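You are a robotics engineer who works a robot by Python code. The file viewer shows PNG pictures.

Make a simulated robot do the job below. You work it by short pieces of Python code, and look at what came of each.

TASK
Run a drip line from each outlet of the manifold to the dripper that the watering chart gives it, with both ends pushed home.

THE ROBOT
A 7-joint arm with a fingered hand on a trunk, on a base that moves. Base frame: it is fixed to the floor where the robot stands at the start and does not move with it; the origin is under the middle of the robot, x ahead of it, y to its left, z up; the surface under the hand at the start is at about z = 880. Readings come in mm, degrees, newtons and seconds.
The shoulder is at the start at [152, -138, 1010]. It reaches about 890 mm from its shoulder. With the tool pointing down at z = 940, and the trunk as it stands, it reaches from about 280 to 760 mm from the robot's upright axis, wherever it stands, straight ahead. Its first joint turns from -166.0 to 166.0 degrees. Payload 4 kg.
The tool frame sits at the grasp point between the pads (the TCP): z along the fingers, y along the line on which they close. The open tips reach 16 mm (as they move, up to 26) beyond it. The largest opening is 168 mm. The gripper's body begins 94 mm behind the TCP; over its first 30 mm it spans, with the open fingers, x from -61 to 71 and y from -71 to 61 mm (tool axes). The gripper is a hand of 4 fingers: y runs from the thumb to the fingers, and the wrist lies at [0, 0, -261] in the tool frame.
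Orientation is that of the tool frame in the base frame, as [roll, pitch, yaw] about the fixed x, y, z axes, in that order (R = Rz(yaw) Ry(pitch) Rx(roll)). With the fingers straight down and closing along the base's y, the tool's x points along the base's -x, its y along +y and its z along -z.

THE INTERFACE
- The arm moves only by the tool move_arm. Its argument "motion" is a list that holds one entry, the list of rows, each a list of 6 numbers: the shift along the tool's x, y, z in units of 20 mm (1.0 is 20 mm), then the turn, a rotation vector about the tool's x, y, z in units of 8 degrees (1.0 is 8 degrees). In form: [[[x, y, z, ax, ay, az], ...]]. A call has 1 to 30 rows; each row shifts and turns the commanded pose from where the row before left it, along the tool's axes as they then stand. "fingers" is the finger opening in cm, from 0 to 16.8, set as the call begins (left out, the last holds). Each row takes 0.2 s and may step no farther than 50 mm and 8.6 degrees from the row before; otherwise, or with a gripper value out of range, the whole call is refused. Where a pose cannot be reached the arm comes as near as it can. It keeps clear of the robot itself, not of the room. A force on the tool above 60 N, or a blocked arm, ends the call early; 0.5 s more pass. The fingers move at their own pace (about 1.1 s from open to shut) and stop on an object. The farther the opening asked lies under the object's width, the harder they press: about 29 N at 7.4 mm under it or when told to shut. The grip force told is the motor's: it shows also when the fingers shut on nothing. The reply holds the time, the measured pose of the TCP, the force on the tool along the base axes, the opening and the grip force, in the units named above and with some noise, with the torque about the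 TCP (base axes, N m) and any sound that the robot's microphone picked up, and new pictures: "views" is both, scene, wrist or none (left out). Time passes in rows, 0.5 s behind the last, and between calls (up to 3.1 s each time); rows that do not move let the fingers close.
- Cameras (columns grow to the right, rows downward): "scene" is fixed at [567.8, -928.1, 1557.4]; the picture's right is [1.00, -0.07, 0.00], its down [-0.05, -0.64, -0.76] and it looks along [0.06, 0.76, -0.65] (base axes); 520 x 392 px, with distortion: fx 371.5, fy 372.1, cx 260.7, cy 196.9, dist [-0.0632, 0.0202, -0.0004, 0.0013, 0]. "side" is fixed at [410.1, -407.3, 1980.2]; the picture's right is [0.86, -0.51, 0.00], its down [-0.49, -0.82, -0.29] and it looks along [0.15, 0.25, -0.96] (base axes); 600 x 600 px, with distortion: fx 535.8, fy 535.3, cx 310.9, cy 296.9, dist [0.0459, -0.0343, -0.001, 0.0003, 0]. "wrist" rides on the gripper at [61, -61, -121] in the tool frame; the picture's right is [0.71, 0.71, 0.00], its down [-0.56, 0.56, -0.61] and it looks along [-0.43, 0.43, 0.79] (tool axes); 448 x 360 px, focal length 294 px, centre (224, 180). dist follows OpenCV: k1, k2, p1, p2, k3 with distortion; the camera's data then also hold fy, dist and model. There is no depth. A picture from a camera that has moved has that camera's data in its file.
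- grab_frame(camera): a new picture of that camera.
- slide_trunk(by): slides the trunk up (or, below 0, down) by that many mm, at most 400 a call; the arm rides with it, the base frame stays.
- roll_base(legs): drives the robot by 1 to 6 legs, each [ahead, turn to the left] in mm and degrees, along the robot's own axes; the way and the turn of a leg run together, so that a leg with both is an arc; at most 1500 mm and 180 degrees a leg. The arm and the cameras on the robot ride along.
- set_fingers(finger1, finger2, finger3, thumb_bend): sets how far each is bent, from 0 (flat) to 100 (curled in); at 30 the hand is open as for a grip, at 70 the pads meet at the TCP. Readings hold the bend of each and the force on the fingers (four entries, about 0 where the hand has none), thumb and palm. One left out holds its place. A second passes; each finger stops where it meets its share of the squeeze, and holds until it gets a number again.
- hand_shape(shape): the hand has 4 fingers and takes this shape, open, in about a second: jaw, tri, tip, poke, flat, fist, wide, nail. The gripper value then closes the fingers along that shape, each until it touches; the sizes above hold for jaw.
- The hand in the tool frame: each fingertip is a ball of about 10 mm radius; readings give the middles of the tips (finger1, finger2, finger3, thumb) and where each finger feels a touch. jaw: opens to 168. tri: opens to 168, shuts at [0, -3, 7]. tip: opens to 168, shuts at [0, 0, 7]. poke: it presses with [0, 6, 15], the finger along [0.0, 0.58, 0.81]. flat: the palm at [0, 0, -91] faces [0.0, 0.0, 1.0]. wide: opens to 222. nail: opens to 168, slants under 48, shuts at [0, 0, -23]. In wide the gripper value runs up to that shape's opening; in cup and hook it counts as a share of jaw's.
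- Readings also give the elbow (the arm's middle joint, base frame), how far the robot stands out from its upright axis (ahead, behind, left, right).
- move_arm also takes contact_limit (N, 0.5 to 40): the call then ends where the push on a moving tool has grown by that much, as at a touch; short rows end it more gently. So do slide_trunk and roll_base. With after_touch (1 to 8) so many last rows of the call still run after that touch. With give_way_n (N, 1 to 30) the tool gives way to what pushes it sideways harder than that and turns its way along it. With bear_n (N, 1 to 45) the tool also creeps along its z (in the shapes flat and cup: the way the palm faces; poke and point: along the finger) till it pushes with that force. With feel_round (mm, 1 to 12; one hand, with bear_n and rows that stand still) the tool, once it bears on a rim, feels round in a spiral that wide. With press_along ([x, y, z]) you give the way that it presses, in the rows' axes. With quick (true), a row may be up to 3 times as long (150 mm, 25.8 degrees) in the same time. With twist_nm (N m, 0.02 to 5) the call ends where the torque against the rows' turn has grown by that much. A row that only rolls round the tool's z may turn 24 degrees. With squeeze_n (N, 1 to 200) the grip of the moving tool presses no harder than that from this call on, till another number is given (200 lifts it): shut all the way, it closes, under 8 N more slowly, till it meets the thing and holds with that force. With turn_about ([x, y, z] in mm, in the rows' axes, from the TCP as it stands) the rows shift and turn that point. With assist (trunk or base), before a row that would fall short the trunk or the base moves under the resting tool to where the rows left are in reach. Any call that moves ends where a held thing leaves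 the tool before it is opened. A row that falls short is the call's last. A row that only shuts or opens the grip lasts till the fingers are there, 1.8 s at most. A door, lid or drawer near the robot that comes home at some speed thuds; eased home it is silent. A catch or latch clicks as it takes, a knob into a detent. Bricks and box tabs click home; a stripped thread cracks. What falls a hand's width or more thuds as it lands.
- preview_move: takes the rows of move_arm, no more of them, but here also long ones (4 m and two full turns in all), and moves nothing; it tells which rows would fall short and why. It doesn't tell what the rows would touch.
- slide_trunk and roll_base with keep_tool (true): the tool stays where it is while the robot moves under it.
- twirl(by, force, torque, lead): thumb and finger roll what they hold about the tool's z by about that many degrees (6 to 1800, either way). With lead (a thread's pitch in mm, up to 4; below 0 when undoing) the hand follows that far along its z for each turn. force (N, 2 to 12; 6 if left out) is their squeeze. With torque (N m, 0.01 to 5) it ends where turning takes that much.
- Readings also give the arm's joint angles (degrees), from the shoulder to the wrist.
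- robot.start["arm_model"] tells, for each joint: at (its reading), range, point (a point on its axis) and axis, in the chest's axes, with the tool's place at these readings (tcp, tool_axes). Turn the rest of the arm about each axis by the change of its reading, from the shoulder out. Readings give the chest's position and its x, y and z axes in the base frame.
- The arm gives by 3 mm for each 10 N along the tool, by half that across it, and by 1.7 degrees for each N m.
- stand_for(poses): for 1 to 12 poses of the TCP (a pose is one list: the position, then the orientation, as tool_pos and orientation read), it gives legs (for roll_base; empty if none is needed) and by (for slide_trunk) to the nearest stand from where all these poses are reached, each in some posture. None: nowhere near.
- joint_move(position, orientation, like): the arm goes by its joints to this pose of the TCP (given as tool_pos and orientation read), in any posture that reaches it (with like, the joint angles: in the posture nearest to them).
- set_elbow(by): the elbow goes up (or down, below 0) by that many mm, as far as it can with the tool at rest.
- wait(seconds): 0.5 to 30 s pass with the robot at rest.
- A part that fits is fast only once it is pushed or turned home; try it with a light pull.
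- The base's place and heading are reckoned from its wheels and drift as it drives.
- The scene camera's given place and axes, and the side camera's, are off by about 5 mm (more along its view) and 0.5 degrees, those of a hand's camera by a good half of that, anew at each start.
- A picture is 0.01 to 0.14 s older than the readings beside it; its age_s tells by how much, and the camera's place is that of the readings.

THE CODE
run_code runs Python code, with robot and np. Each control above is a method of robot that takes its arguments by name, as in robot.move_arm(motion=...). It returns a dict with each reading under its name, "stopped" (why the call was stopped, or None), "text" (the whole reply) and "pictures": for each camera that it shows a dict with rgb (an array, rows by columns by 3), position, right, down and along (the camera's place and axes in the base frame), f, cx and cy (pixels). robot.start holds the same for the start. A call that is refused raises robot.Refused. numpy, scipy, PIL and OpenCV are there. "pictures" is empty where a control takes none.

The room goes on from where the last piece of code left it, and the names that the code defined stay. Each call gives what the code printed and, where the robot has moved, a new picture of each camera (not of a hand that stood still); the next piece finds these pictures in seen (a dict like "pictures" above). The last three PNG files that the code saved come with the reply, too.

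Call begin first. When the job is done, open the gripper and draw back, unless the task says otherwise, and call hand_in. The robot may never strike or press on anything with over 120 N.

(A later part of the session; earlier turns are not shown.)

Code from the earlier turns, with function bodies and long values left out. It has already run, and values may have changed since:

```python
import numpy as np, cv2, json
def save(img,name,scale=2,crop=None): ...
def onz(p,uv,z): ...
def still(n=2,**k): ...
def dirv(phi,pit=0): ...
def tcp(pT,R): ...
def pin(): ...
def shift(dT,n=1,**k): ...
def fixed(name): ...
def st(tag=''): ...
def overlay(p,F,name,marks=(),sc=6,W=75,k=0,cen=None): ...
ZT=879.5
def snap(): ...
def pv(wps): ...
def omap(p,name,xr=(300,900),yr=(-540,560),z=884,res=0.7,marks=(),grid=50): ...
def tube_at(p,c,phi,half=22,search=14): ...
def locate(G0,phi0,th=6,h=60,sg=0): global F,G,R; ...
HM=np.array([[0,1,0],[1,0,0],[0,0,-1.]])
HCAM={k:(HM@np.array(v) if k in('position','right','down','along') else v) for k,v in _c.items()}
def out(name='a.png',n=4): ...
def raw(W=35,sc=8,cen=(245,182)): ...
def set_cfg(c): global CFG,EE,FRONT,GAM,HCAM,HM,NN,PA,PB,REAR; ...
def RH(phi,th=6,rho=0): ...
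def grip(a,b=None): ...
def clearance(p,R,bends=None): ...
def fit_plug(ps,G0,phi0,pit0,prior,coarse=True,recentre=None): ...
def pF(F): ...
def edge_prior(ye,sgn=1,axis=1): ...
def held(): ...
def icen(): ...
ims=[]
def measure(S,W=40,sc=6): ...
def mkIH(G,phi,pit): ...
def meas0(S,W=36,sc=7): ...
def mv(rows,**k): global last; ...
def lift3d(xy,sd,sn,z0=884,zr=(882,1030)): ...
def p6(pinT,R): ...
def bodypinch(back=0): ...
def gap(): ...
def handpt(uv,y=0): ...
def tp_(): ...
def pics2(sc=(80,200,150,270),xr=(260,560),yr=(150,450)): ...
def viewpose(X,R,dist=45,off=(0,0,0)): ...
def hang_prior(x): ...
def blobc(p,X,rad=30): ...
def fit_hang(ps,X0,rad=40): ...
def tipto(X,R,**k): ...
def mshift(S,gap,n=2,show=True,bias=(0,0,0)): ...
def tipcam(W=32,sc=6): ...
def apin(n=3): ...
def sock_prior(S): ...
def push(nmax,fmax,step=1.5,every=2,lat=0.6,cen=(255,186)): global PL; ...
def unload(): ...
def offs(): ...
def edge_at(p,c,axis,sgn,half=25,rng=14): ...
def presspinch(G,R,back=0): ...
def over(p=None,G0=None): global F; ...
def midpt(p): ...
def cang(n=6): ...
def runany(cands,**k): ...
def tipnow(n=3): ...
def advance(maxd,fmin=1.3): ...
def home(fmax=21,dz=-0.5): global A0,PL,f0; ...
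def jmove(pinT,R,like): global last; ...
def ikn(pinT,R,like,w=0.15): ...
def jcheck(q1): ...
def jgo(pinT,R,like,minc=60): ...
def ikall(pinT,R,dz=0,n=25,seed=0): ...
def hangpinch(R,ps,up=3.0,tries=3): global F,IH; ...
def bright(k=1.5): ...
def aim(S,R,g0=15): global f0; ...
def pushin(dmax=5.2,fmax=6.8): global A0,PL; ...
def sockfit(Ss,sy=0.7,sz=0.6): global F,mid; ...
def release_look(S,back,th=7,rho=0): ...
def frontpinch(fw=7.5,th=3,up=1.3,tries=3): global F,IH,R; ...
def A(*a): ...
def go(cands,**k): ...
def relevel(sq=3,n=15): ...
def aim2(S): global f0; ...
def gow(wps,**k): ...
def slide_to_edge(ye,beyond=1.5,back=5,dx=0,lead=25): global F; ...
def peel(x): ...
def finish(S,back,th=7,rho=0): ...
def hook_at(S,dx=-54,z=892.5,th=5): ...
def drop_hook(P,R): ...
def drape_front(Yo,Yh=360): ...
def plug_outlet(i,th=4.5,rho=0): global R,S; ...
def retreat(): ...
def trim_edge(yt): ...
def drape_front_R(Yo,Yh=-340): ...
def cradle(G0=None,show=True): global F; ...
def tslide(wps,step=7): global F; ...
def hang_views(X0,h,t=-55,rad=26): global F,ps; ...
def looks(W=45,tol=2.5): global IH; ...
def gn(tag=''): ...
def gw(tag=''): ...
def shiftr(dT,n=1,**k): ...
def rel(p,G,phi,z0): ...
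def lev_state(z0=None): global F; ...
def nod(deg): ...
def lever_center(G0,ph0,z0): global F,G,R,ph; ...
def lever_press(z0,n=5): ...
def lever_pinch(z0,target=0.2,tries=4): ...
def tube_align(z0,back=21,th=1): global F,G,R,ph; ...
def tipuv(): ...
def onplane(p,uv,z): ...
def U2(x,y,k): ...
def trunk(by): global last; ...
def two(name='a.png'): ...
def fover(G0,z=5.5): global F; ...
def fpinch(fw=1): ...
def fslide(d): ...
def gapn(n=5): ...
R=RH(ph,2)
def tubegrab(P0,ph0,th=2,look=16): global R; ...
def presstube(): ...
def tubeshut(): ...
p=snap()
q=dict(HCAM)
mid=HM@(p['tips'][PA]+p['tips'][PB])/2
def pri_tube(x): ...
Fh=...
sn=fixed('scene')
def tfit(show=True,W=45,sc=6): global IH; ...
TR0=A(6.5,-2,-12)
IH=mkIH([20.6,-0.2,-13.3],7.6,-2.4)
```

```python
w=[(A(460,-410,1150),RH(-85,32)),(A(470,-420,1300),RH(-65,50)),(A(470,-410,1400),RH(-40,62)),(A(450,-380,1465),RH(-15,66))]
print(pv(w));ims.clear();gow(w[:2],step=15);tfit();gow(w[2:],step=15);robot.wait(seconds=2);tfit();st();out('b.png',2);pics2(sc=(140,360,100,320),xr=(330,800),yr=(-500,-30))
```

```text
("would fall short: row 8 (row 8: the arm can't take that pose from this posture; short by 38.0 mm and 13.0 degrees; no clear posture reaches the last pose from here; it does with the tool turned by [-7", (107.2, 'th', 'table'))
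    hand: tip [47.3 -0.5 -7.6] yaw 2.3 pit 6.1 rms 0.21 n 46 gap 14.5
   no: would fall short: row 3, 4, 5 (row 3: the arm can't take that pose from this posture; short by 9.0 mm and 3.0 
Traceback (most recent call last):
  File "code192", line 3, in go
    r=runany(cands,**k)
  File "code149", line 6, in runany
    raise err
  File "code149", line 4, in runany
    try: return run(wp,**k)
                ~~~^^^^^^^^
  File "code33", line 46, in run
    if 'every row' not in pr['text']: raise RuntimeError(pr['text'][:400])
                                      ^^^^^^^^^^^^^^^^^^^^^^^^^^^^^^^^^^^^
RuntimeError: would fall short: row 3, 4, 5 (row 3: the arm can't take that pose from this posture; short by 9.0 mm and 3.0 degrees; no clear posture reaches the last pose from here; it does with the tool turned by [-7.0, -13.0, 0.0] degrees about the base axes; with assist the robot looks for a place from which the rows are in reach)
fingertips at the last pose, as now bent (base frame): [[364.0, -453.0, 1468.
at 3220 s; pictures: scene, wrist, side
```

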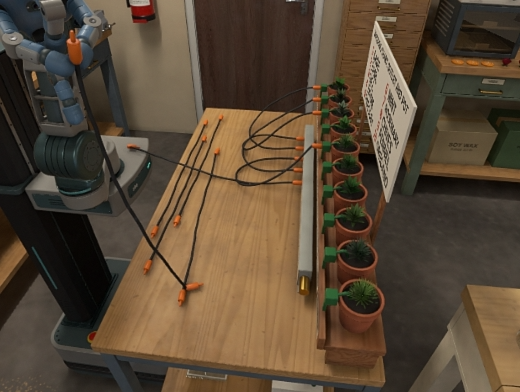

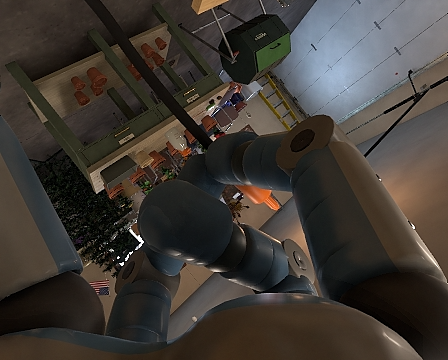

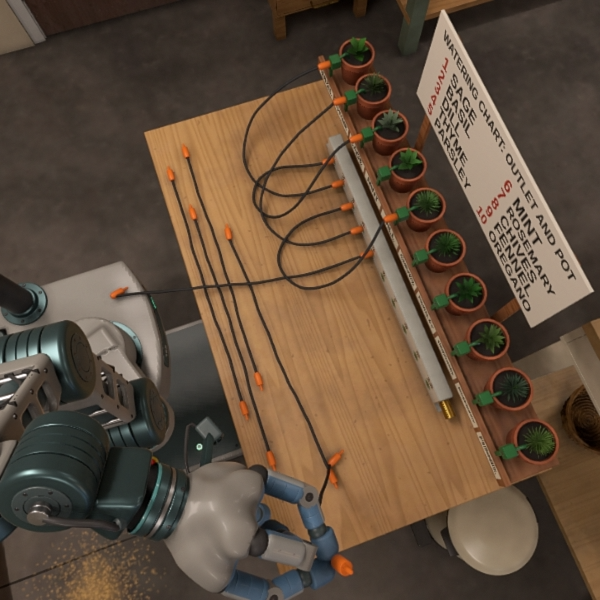

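```python
c=[[(A(450,-430,1440),RH(h,t)),(A(420,-455,1448),RH(h,t))] for h,t in ((-45,60),(-50,55),(-60,60),(-45,50))]
go(c,step=10);robot.wait(seconds=2);st()
w=[(A(430,-440,1428),RH(-42,58)),(A(470,-380,1405),RH(-25,56)),(A(530,-280,1310),RH(0,52)),(A(590,-180,1180),RH(15,40))]
print(pv(w));gow(w,step=10);ims.clear();tfit();st();out('b.png',1);pics2(sc=(140,360,100,320),xr=(330,800),yr=(-500,-30))
```

```text
pin [ 419.3 -454.1 1448.6] F [-0.3  0.3 -0.5] bend [74.0, 100.0, 70.0, 0.0] ff [0.1, 0.0, 0.0, 0.0, 0.0, 0.0] j [112, -61, 3, 37, -28, 78, 24] chest 1087.9  
('would fall short: row 6, 7, 8 (row 6: joint 4, 5 at its end (1 is at the shoulder); short by 12.0 mm and 1.0 degrees; another posture of the arm reaches the last pose; with assist the robot looks for ', (225.6, 'th', 'table'))
   no: would fall short: row 5, 16 (row 5: joint 4, 5 at its end (1 is at the shoulder); short by 12.0 mm and 1.0 deg
Traceback (most recent call last):
  File "code192", line 3, in go
    r=runany(cands,**k)
  File "code149", line 6, in runany
    raise err
  File "code149", line 4, in runany
    try: return run(wp,**k)
                ~~~^^^^^^^^
  File "code33", line 46, in run
    if 'every row' not in pr['text']: raise RuntimeError(pr['text'][:400])
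                                      ^^^^^^^^^^^^^^^^^^^^^^^^^^^^^^^^^^^^
RuntimeError: would fall short: row 5, 16 (row 5: joint 4, 5 at its end (1 is at the shoulder); short by 12.0 mm and 1.0 degrees; another posture of the arm reaches the last pose; with assist the robot looks for a place from which the rows are in reach)
fingertips at the last pose, as now bent (base frame): [[540.0, -289.0, 1184.0], [488.0, -295.0, 1210.0], [544.0, -301.0, 1181.0], [434.0, -299.0, 1115.0]]
at 3235 s; pictures: scene, wrist, side
```

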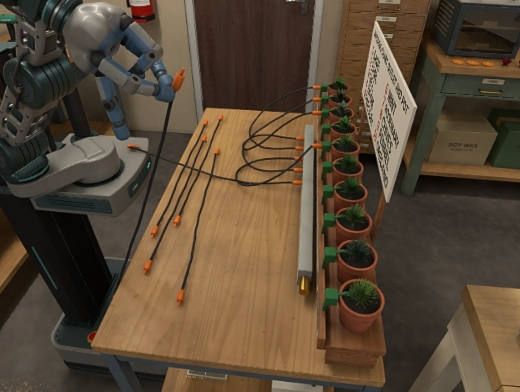

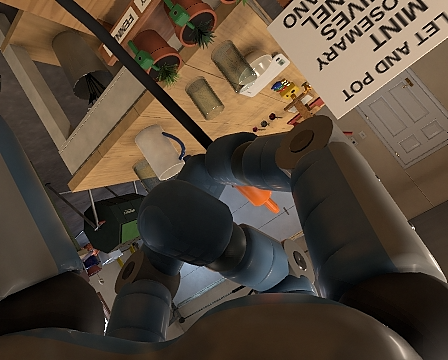

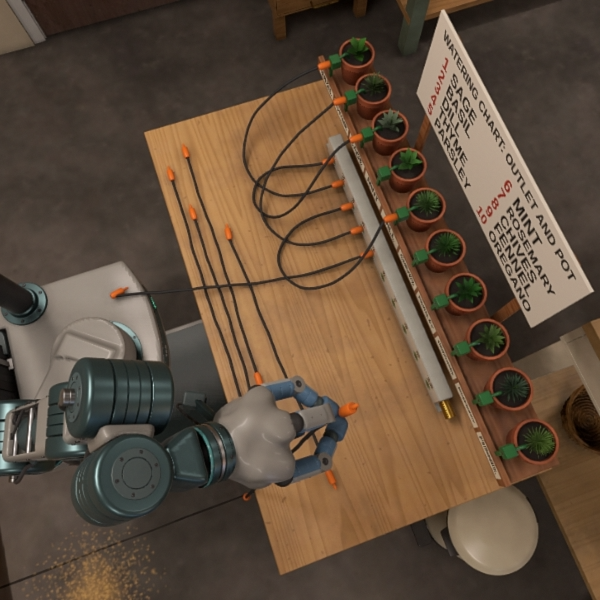

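```python
st();sn=fixed('scene');sd=fixed('side');print(onz(sn,(121,280),882))
c=[[(A(590,-350,1380),RH(h,t)),(A(650,-400,1400),RH(h,t))] for h,t in ((-5,60),(-15,60),(-15,52))]
go(c,step=10);robot.wait(seconds=1);st();ims.clear();tfit();out('b.png',1);pics2(sc=(140,360,80,300),xr=(330,800),yr=(-500,-30))
```

```text
pin [ 530.5 -277.8 1309.5] F [-0.7  0.5  0.8] bend [74.0, 100.0, 70.0, 0.0] ff [0.0, 0.0, 0.1, 0.1, 0.0, 0.1] j [129, -114, 36, 1, 82, 102, -91] chest 1089.0  
[ 360.5 -335.3  882. ]
   no: would fall short: row 15, 16, 17, 18, 19, 20, 21 (row 15: joint 4, 5, 6 at its end (1 is at the shoulder); sho
   no: would fall short: row 18, 19, 20, 21 (row 18: joint 4 at its end (1 is at the shoulder); short by 6.0 mm and 0
   no: would fall short: row 17, 18, 19, 20, 21 (row 17: joint 4 at its end (1 is at the shoulder); short by 6.0 mm a
Traceback (most recent call last):
  File "code192", line 3, in go
    r=runany(cands,**k)
  File "code149", line 6, in runany
    raise err
  File "code149", line 4, in runany
    try: return run(wp,**k)
                ~~~^^^^^^^^
  File "code33", line 46, in run
    if 'every row' not in pr['text']: raise RuntimeError(pr['text'][:400])
                                      ^^^^^^^^^^^^^^^^^^^^^^^^^^^^^^^^^^^^
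RuntimeError: would fall short: row 17, 18, 19, 20, 21 (row 17: joint 4 at its end (1 is at the shoulder); short by 6.0 mm and 0.0 degrees; no clear posture reaches the last pose from here; it does with the tool turned by [-7.0, -13.0, 0.0] degrees about the base axes; with assist the robot looks for a place from which the rows are in reach)
fingertips at the last pose, as now bent (base frame): [[555.0, -513.0
at 3235 s; pictures: scene, wrist, side
```

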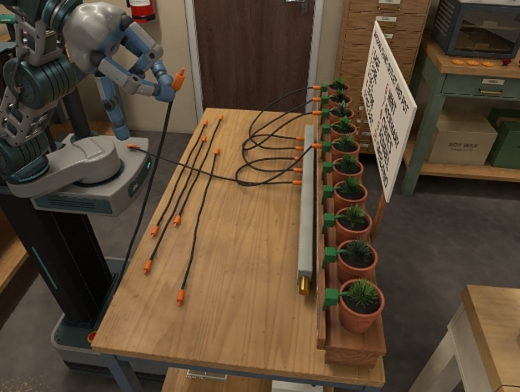

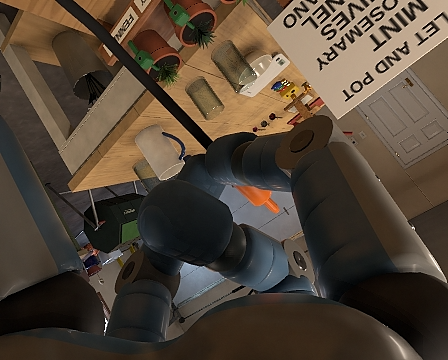

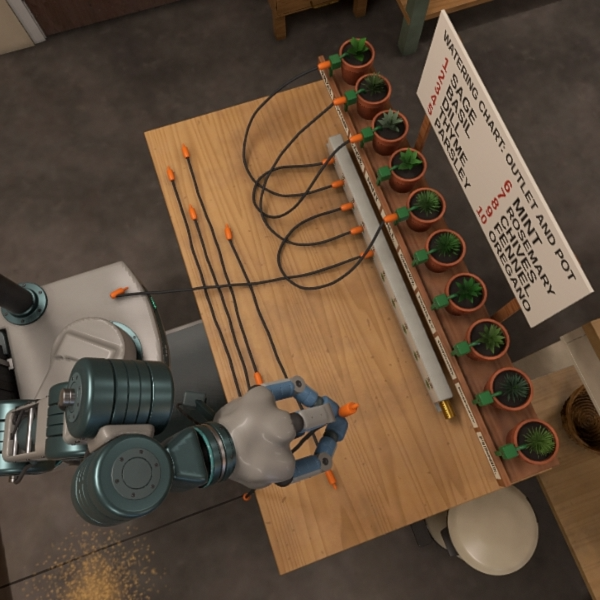

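```python
for P_,R_ in ((A(530,-278,1310),RH(0,52)),(A(600,-250,1420),RH(-10,62)),(A(560,-300,1420),RH(-30,62))):
    s_=ikall(P_,R_,n=25);print(s_)
    for m_,q_ in s_: print('   ',jcheck(np.array(q_,float)))
for w in ([(A(520,-330,1380),RH(-25,56)),(A(560,-330,1420),RH(-35,64)),(A(630,-200,1450),RH(-28,68))],[(A(600,-300,1330),RH(-20,52)),(A(660,-330,1330),RH(-30,52))],[(A(620,-250,1300),RH(-10,50)),(A(690,-250,1300),RH(-20,50))]): print(pv(w))
```

```text
[(22, [110, -64, -4, 73, -62, 51, 24]), (0, [128, -113, 36, 2, 84, 102, -93])]
    ((332.9, 'th', 'table'), array([ 503., -427., 1313.]), array([ 535., -278., 1365.]))
    ((332.9, 'th', 'table'), array([ 524., -278., 1313.]), array([ 526., -277., 1315.]))
[(50, [81, -53, -12, 65, -34, 62, 22]), (17, [109, -85, 20, 19, -52, 74, 44]), (15, [102, -107, 19, 17, 62, 75, -54])]
    ((322.2, 'f3', 'chart'), array([ 520., -375., 1315.]), array([ 592., -253., 1433.]))
    ((318.3, 'f3', 'chart'), array([ 524., -339., 1315.]), array([ 596., -247., 1430.]))
    ((318.2, 'f3', 'chart'), array([ 524., -278., 1315.]), array([ 595., -248., 1423.]))
[(49, [56, -13, -27, 76, -29, 66, 21]), (48, [46, -28, -29, 78, 27, 67, -20])]
    ((334.5, 'th', 'table'), array([ 505., -414., 1315.]), array([ 553., -278., 1443.]))
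    ((334.5, 'th', 'table'), array([ 524., -359., 1315.]), array([ 555., -278., 1424.]))
('would fall short: row 4 (row 4: joint 5 at its end (1 is at the shoulder); short by 62.0 mm and 3.0 degrees; another posture of the arm reaches the last pose; with assist the robot looks for a place f', (298.7, 'f1', 'chart'))
('every row is in reach', (237.3, 'f1', 'chart'))
('every row is in reach', (197.3, 'f1', 'chart'))
at 3235 s; pictures: scene, wrist, side
```

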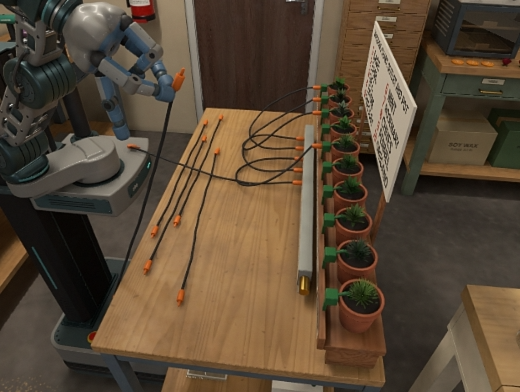

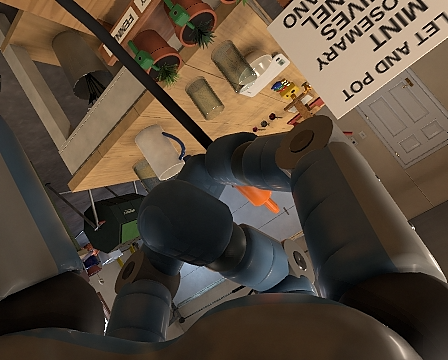

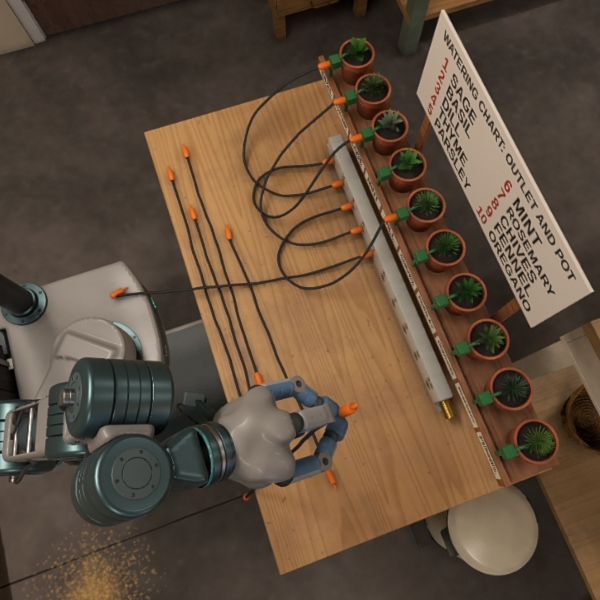

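```python
jgo(A(560,-300,1420),RH(-30,62),[46,-28,-29,78,27,67,-20]);robot.wait(seconds=2);st();ims.clear();tfit();out('b.png',1);pics2(sc=(140,360,80,300),xr=(330,800),yr=(-500,-30))
for w in ([(A(600,-400,1410),RH(-35,60)),(A(660,-330,1330),RH(-15,52)),(A(690,-220,1200),RH(5,40)),(A(685,-120,1050),RH(15,24)),(A(680,-70,950),RH(10,8))],): print(pv(w))
```

```text
pin [ 559.9 -300.1 1420.4] F [ 0.1 -0.2 -1. ] bend [74.0, 100.0, 70.0, 0.0] ff [0.1, 0.0, 0.1, 0.1, 0.1, 0.0] j [45, -28, -28, 77, 31, 67, -23] chest 1088.8  
    hand: tip [46.8 -1.4 -0.4] yaw 0.3 pit 16.4 rms 0.21 n 51 gap 13.5
('every row is in reach', (61.4, 'f3', 'manifold'))
at 3241 s; pictures: scene, wrist, side, b.png, a.png
```

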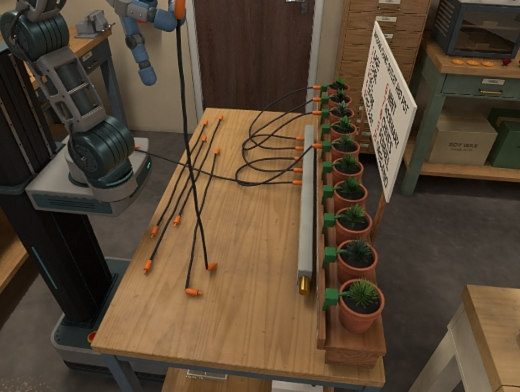

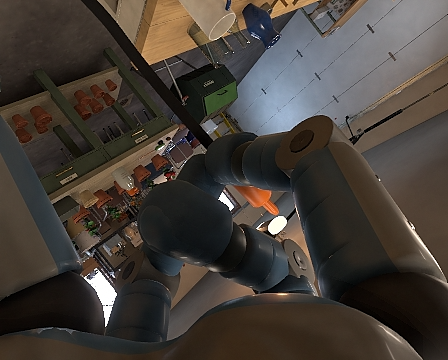

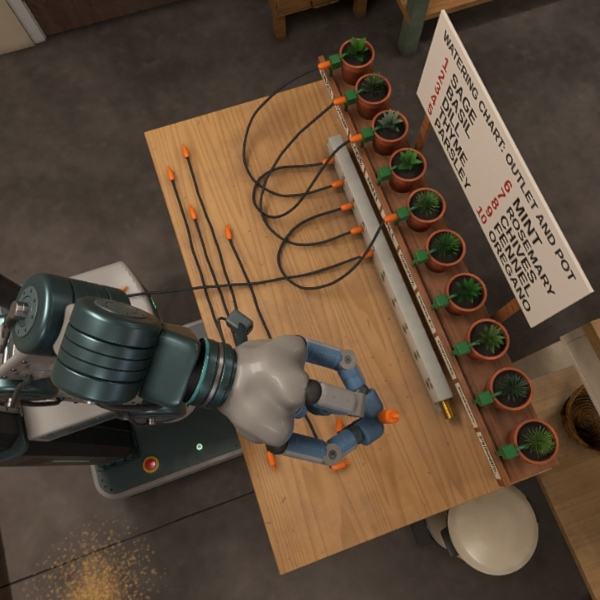

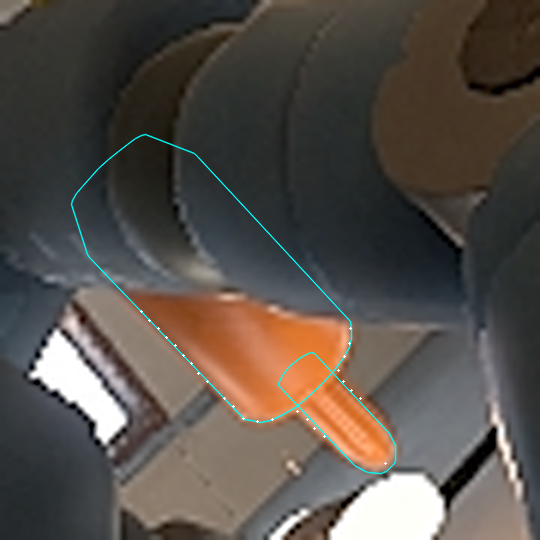

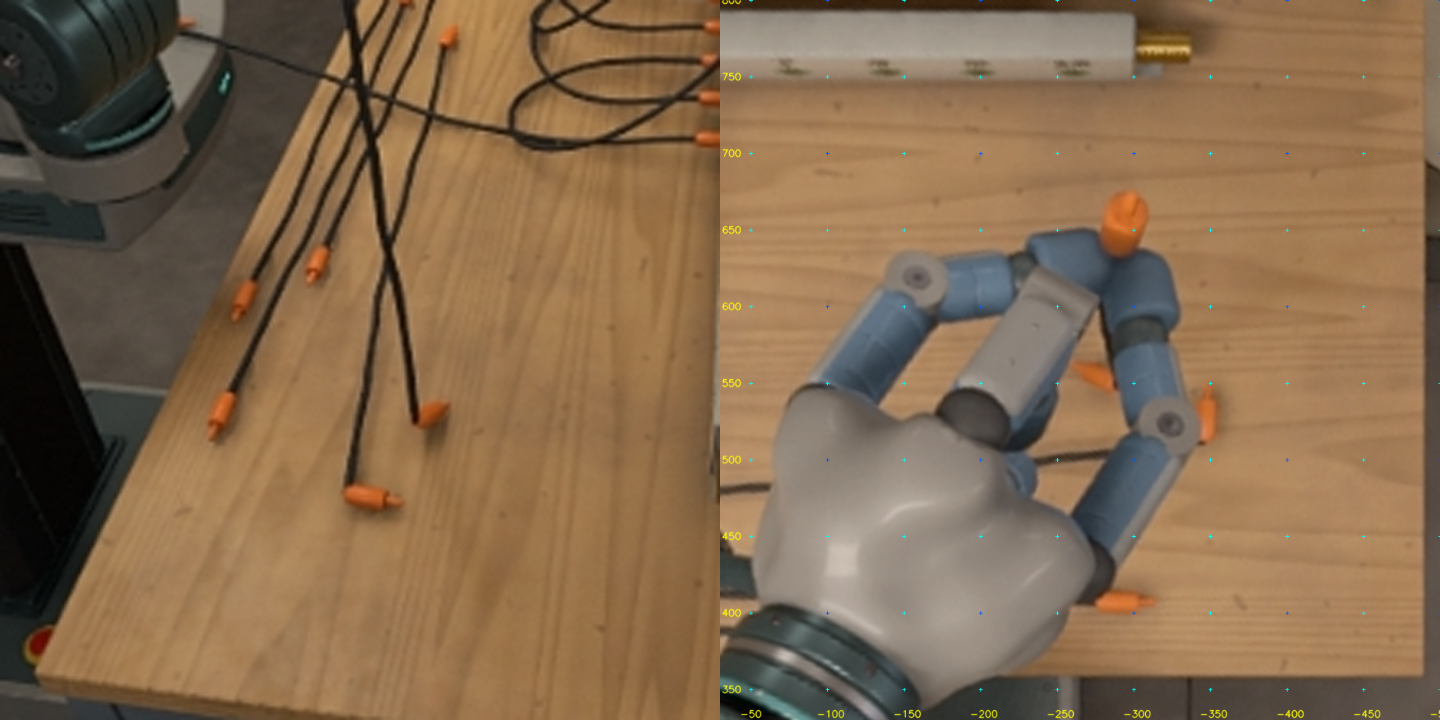

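```python
w=[(A(565,-420,1412),RH(-38,58)),(A(640,-350,1340),RH(-15,52)),(A(685,-230,1200),RH(10,40)),(A(685,-130,1050),RH(22,24)),(A(675,-90,960),RH(18,8))]
print(pv(w));gow(w,step=10);st();ims.clear();tfit();out('b.png',1);pics2(sc=(140,360,80,300),xr=(330,800),yr=(-500,-30))
```

```text
('every row is in reach', (66.8, 'f3', 'manifold'))
   >> heard: thud
 pin [672.8 -90.7 958.5] F [-0.7  0.4 -0.5] bend [76.0, 100.0, 70.0, 0.0] ff [0.0, 0.0, 0.0, 0.0, 0.1, 0.0] j [86, -93, 36, 71, -4, 65, -7] chest 1083.1  
no fit
at 3260 s; pictures: scene, wrist, side, b.png, a.png
```

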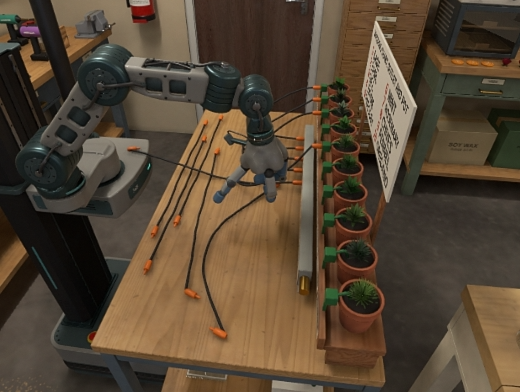

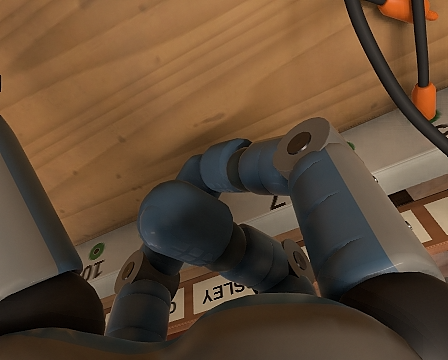

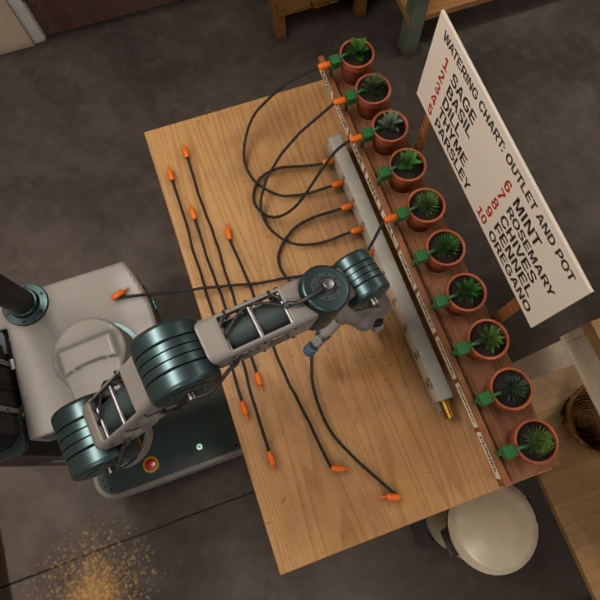

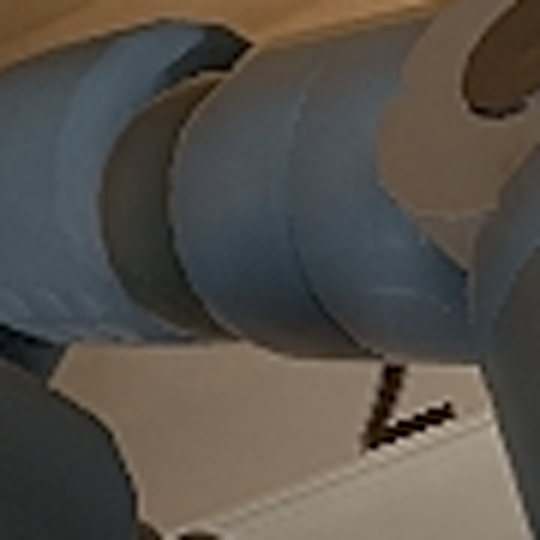

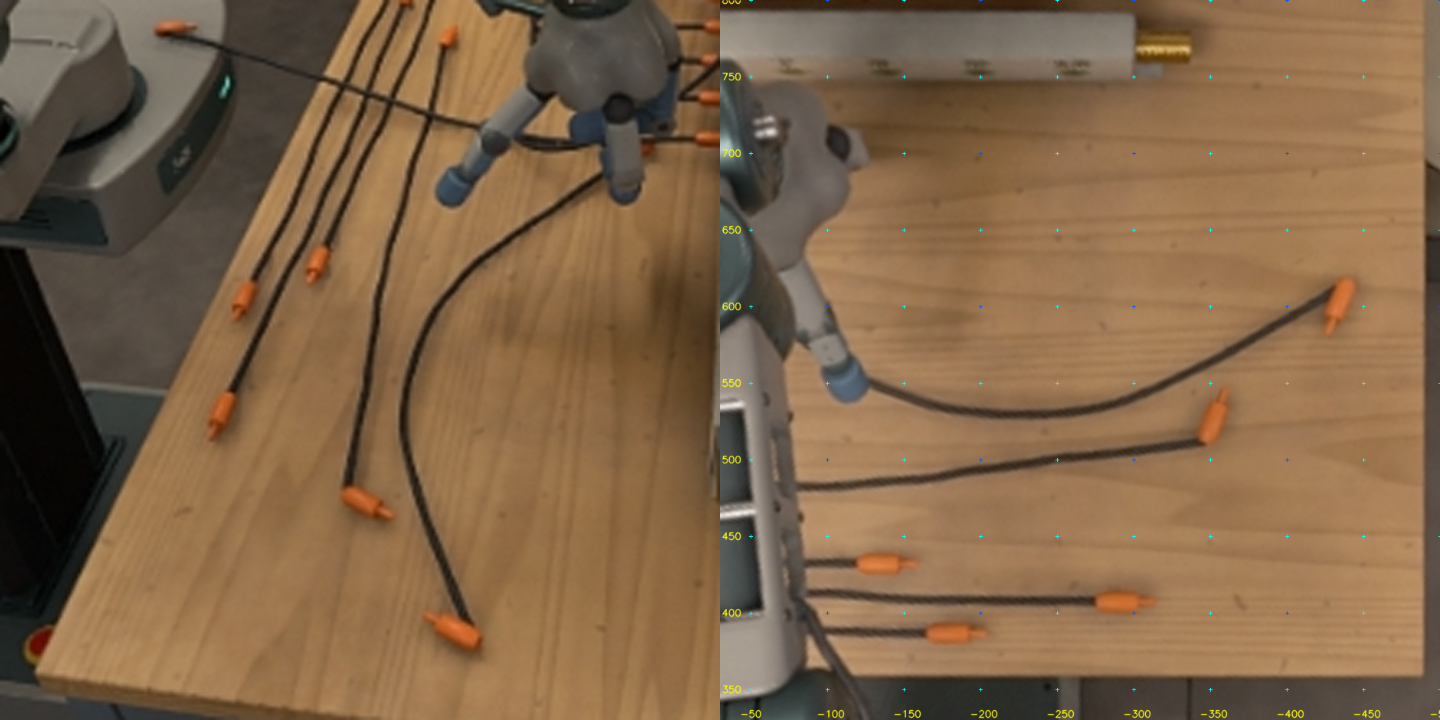

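```python
MISHAP=['f dropped on table from tube pinch (thud), t=3255']
grip(64);grip(56);go([(A(650,-40,990),RH(30,5))],step=15,contact_limit=3);p=snap();save(p['rgb'],'a.png',2);omap(p,'b.png',xr=(560,770),yr=(-120,110),z=885,res=0.3,grid=25)
```

```text
at 3265 s; pictures: scene, wrist, side, a.png, b.png
```

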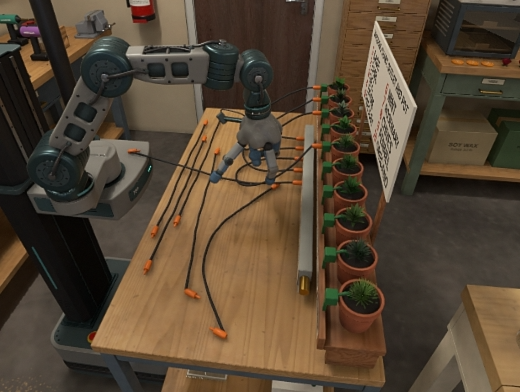

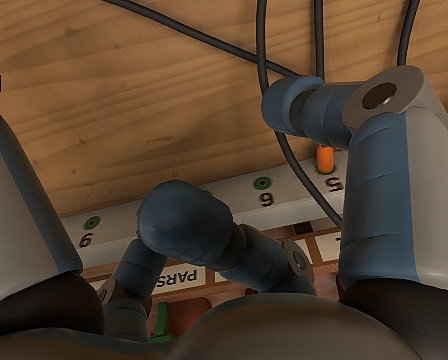

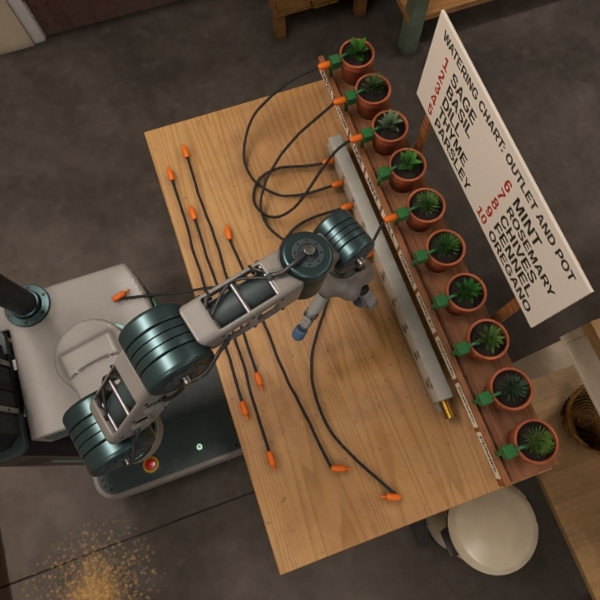

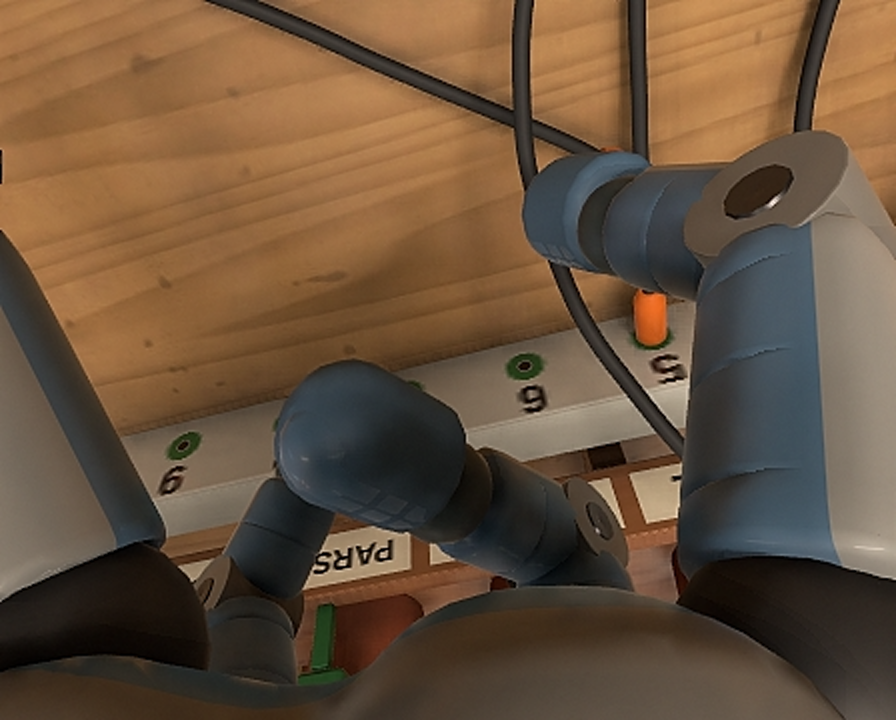

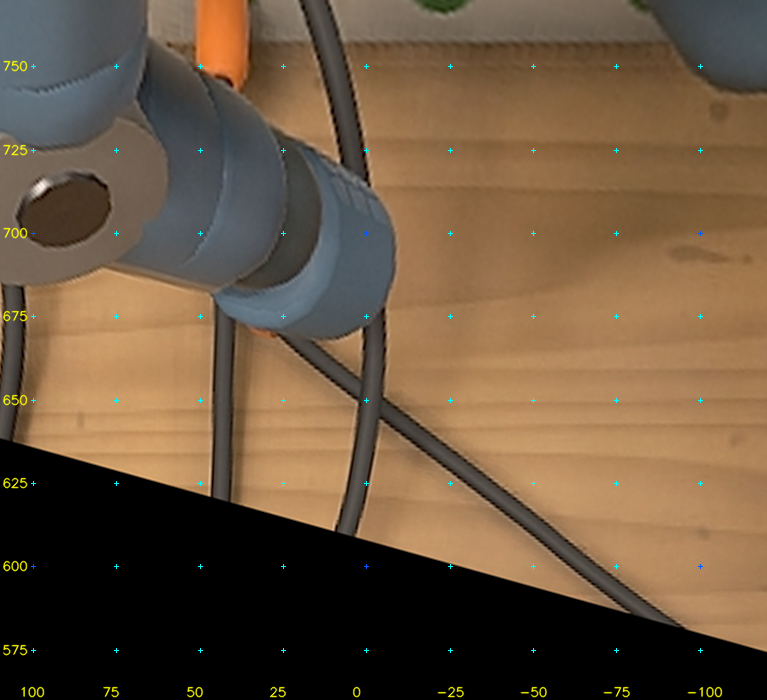

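```python
def straddle(P0,ph0,th=2,look=16):
    global R
    grip(64);R=RH(ph0,th);go([(A(P0[0],P0[1],935),R),(A(P0[0],P0[1],908),R)],step=10,contact_limit=3)
    p=snap();t=tube_at(p,A(P0[0],P0[1],0)-dirv(ph0)*look,ph0,half=12);print(t)
    m=midpt(p);e=(t[0]-m)@dirv(t[1]+90);shift(dirv(t[1]+90)*e+[0,0,ZT+16-m[2]],n=3)
    grip(67);shift([0,0,-7],n=8,contact_limit=1.8);grip(69);still(2,bear_n=1.5);gw('down')
ims.clear();go([(A(615,-75,975),RH(45,3))],step=12,contact_limit=3);straddle((610,-57),50);raw(150,2,(240,170))
shiftr([15,-30,0],n=8);gw();raw(150,2,(240,170));shiftr([25,-50,0],n=12);gw();raw(150,2,(240,170));out('b.png',3)
pics2(sc=(140,360,120,340),xr=(400,800),yr=(-320,80))
```

```text
(array([597.4, -67.4, 882.5]), np.float64(52.07747248908342), 0.4159343518378519, 13)
down F [-0.1 -0.   0.8] b [69.0, 69.0] ff [1.8, 0.9] tip z [890.8 890.7] gap 23.5 touch [[-6.7, 12.4, -17.8], [-5.7, -11.1, -18.0]]
STOPPED: stopped in row 3: the held thing left the tool; the commanded pose is now the measured one
 F [ 0.6  0.6 -0.9] b [69.0, 69.0] ff [0.0, 0.1] tip z [891.5 890.9] gap 23.5 touch []
 F [-0.2  0.8  1.1] b [69.0, 69.0] ff [0.0, 0.0] tip z [891. 892.] gap 22.4 touch []
at 3287 s; pictures: scene, wrist, side, b.png, a.png
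```

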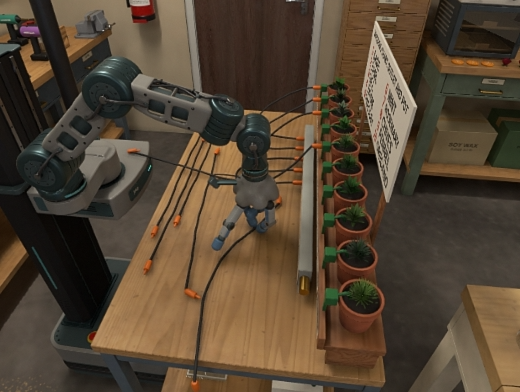

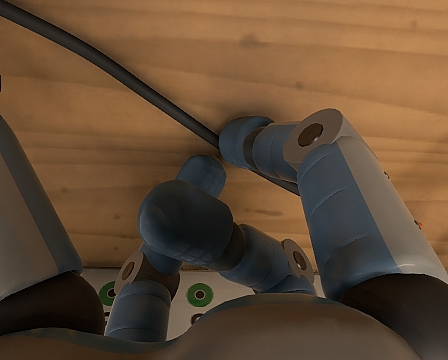

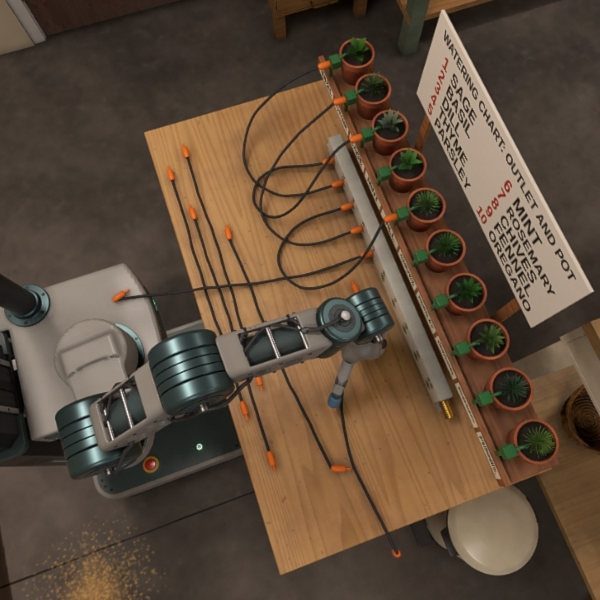

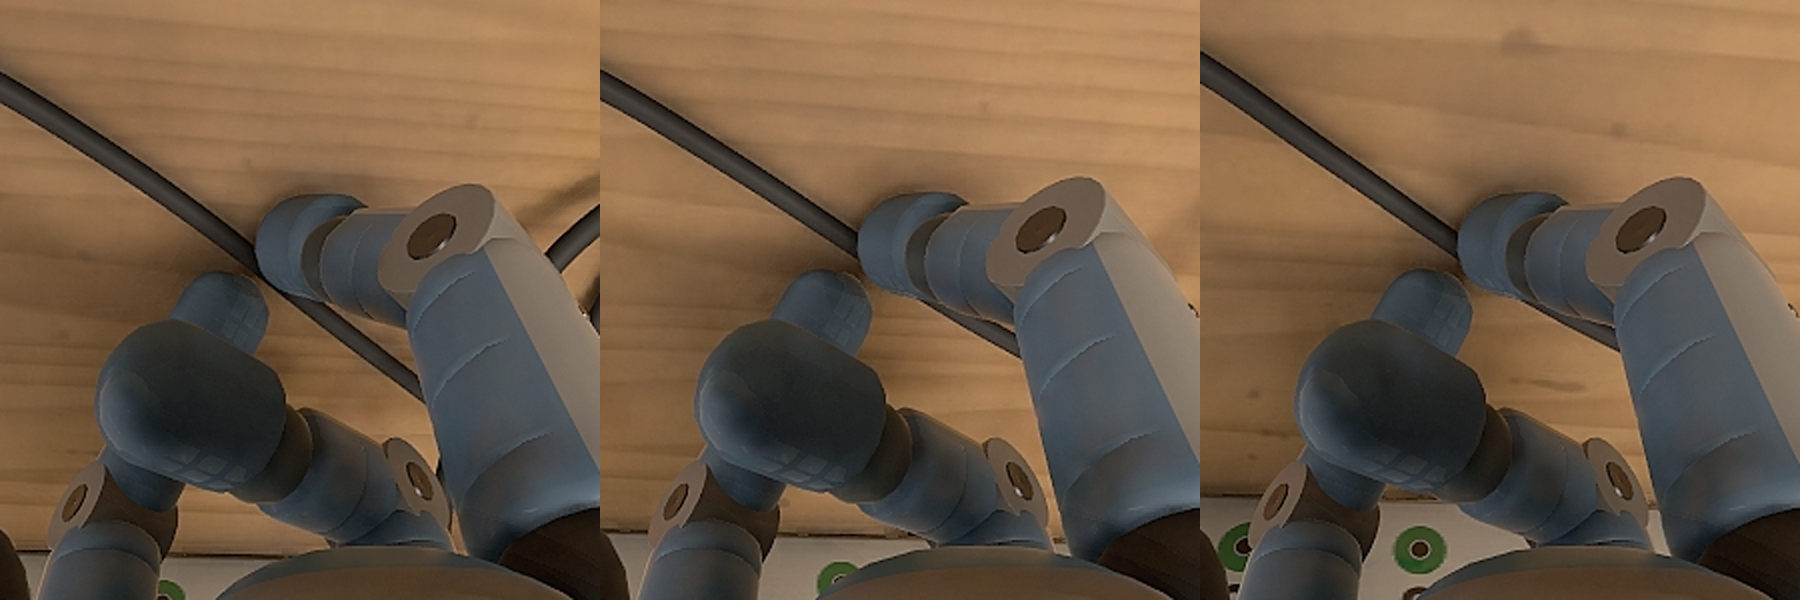

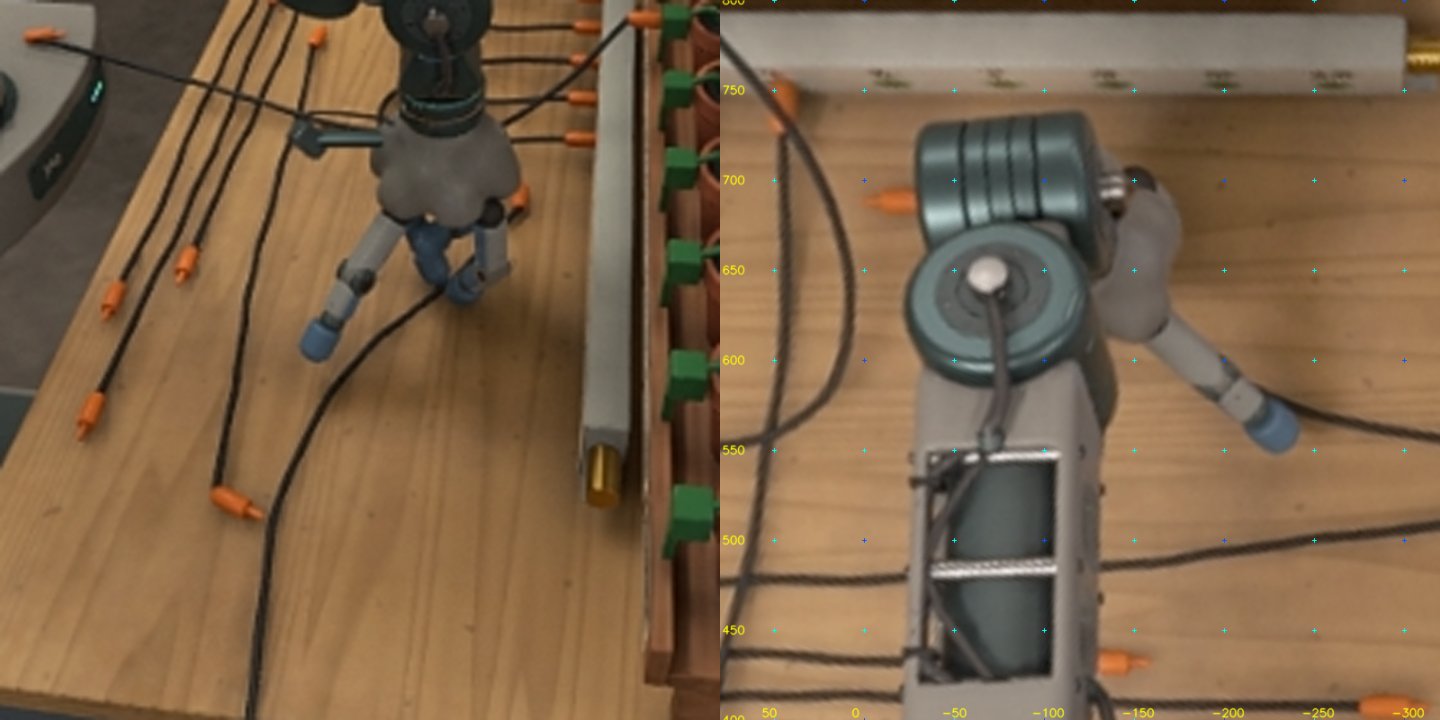

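```python
z=pin()[2];print(z,[ (h,clearance(tcp(A(675,-62,z),RH(h,2)),RH(h,2))) for h in (40,50,60,70)])
ims.clear()
gow([(A(662,-100,z),RH(52,2)),(A(668,-68,z),RH(52,2))],step=5,minc=3);gw();p=snap();save(p['rgb'],'b.png',2)
pics2(sc=(160,392,120,352),xr=(400,800),yr=(-600,-200))
```

```text
890.2759341534415 [(40, (19.3, 'th', 'table')), (50, (19.3, 'th', 'table')), (60, (19.3, 'th', 'table')), (70, (19.3, 'th', 'table'))]
 F [-0.3 -0.3  0.3] b [69.0, 69.0] ff [0.5, 0.0] tip z [891.4 891.9] gap 21.6 touch [[-6.2, 11.9, -17.7]]
at 3292 s; pictures: scene, wrist, side, b.png, a.png
```

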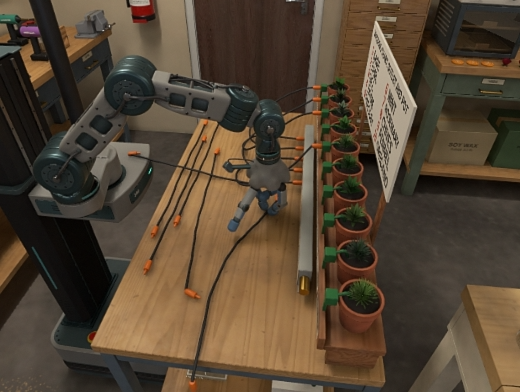

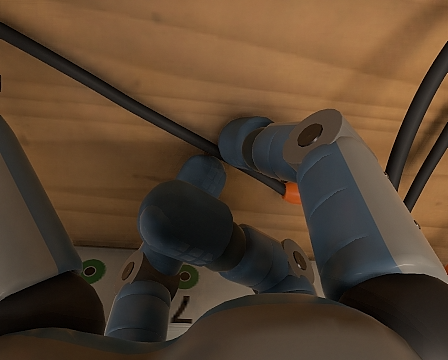

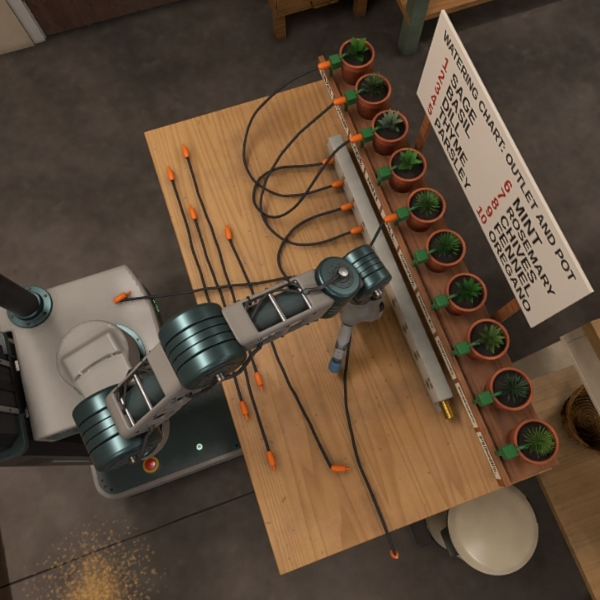

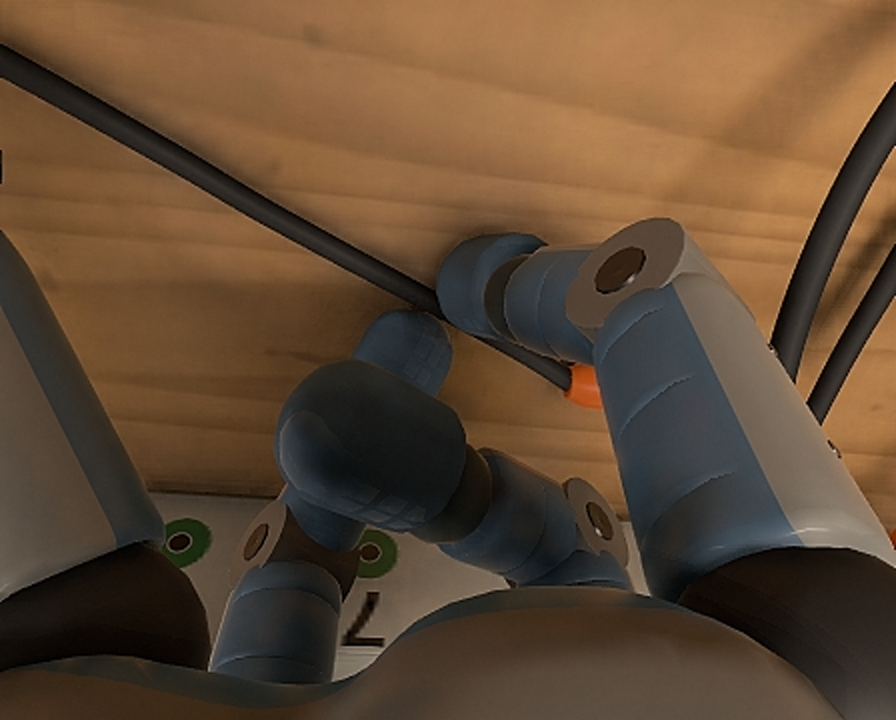

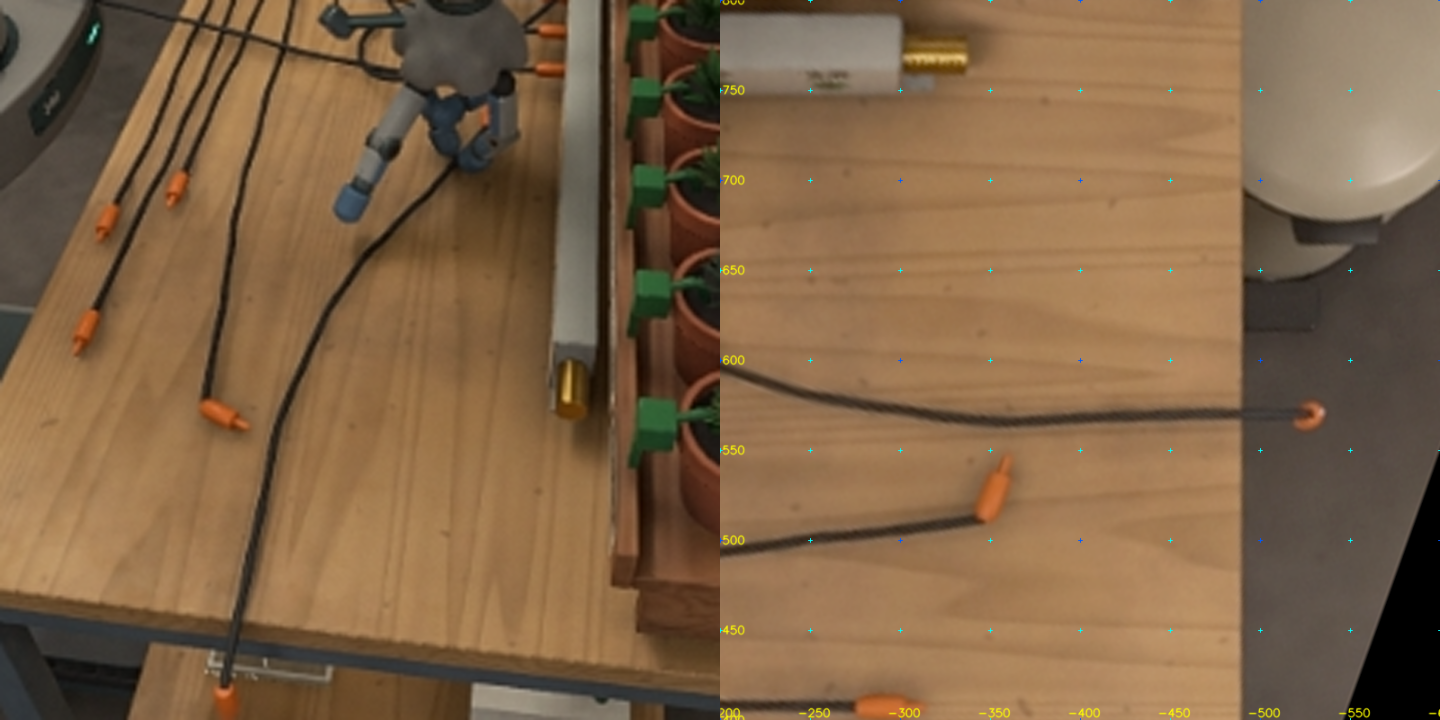

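```python
rr=onz(p,(284,192),886.5);print('rear',rr);ims.clear()
gow([(A(rr[0]-6,rr[1]-15,z),RH(55,2))],step=4,minc=3);raw(90,3,(250,170))
gow([(A(rr[0]-35,rr[1]-18,z),RH(52,2))],step=4,minc=3);gw();p=snap();raw(90,3,(250,170));out(n=2)
omap(p,'b.png',xr=(600,720),yr=(-100,20),z=886,res=0.15,grid=10,marks=[midpt(p)])
```

```text
rear [692.5 -27.7 886.5]
STOPPED: stopped in row 2: the held thing left the tool; the commanded pose is now the measured one
 F [1.5 1.3 3.2] b [69.0, 69.0] ff [1.8, 1.0] tip z [890.1 890.5] gap 23.2 touch [[-6.1, 11.4, -18.2], [-5.6, -12.7, -18.0]]
at 3300 s; pictures: scene, wrist, side, a.png, b.png
```

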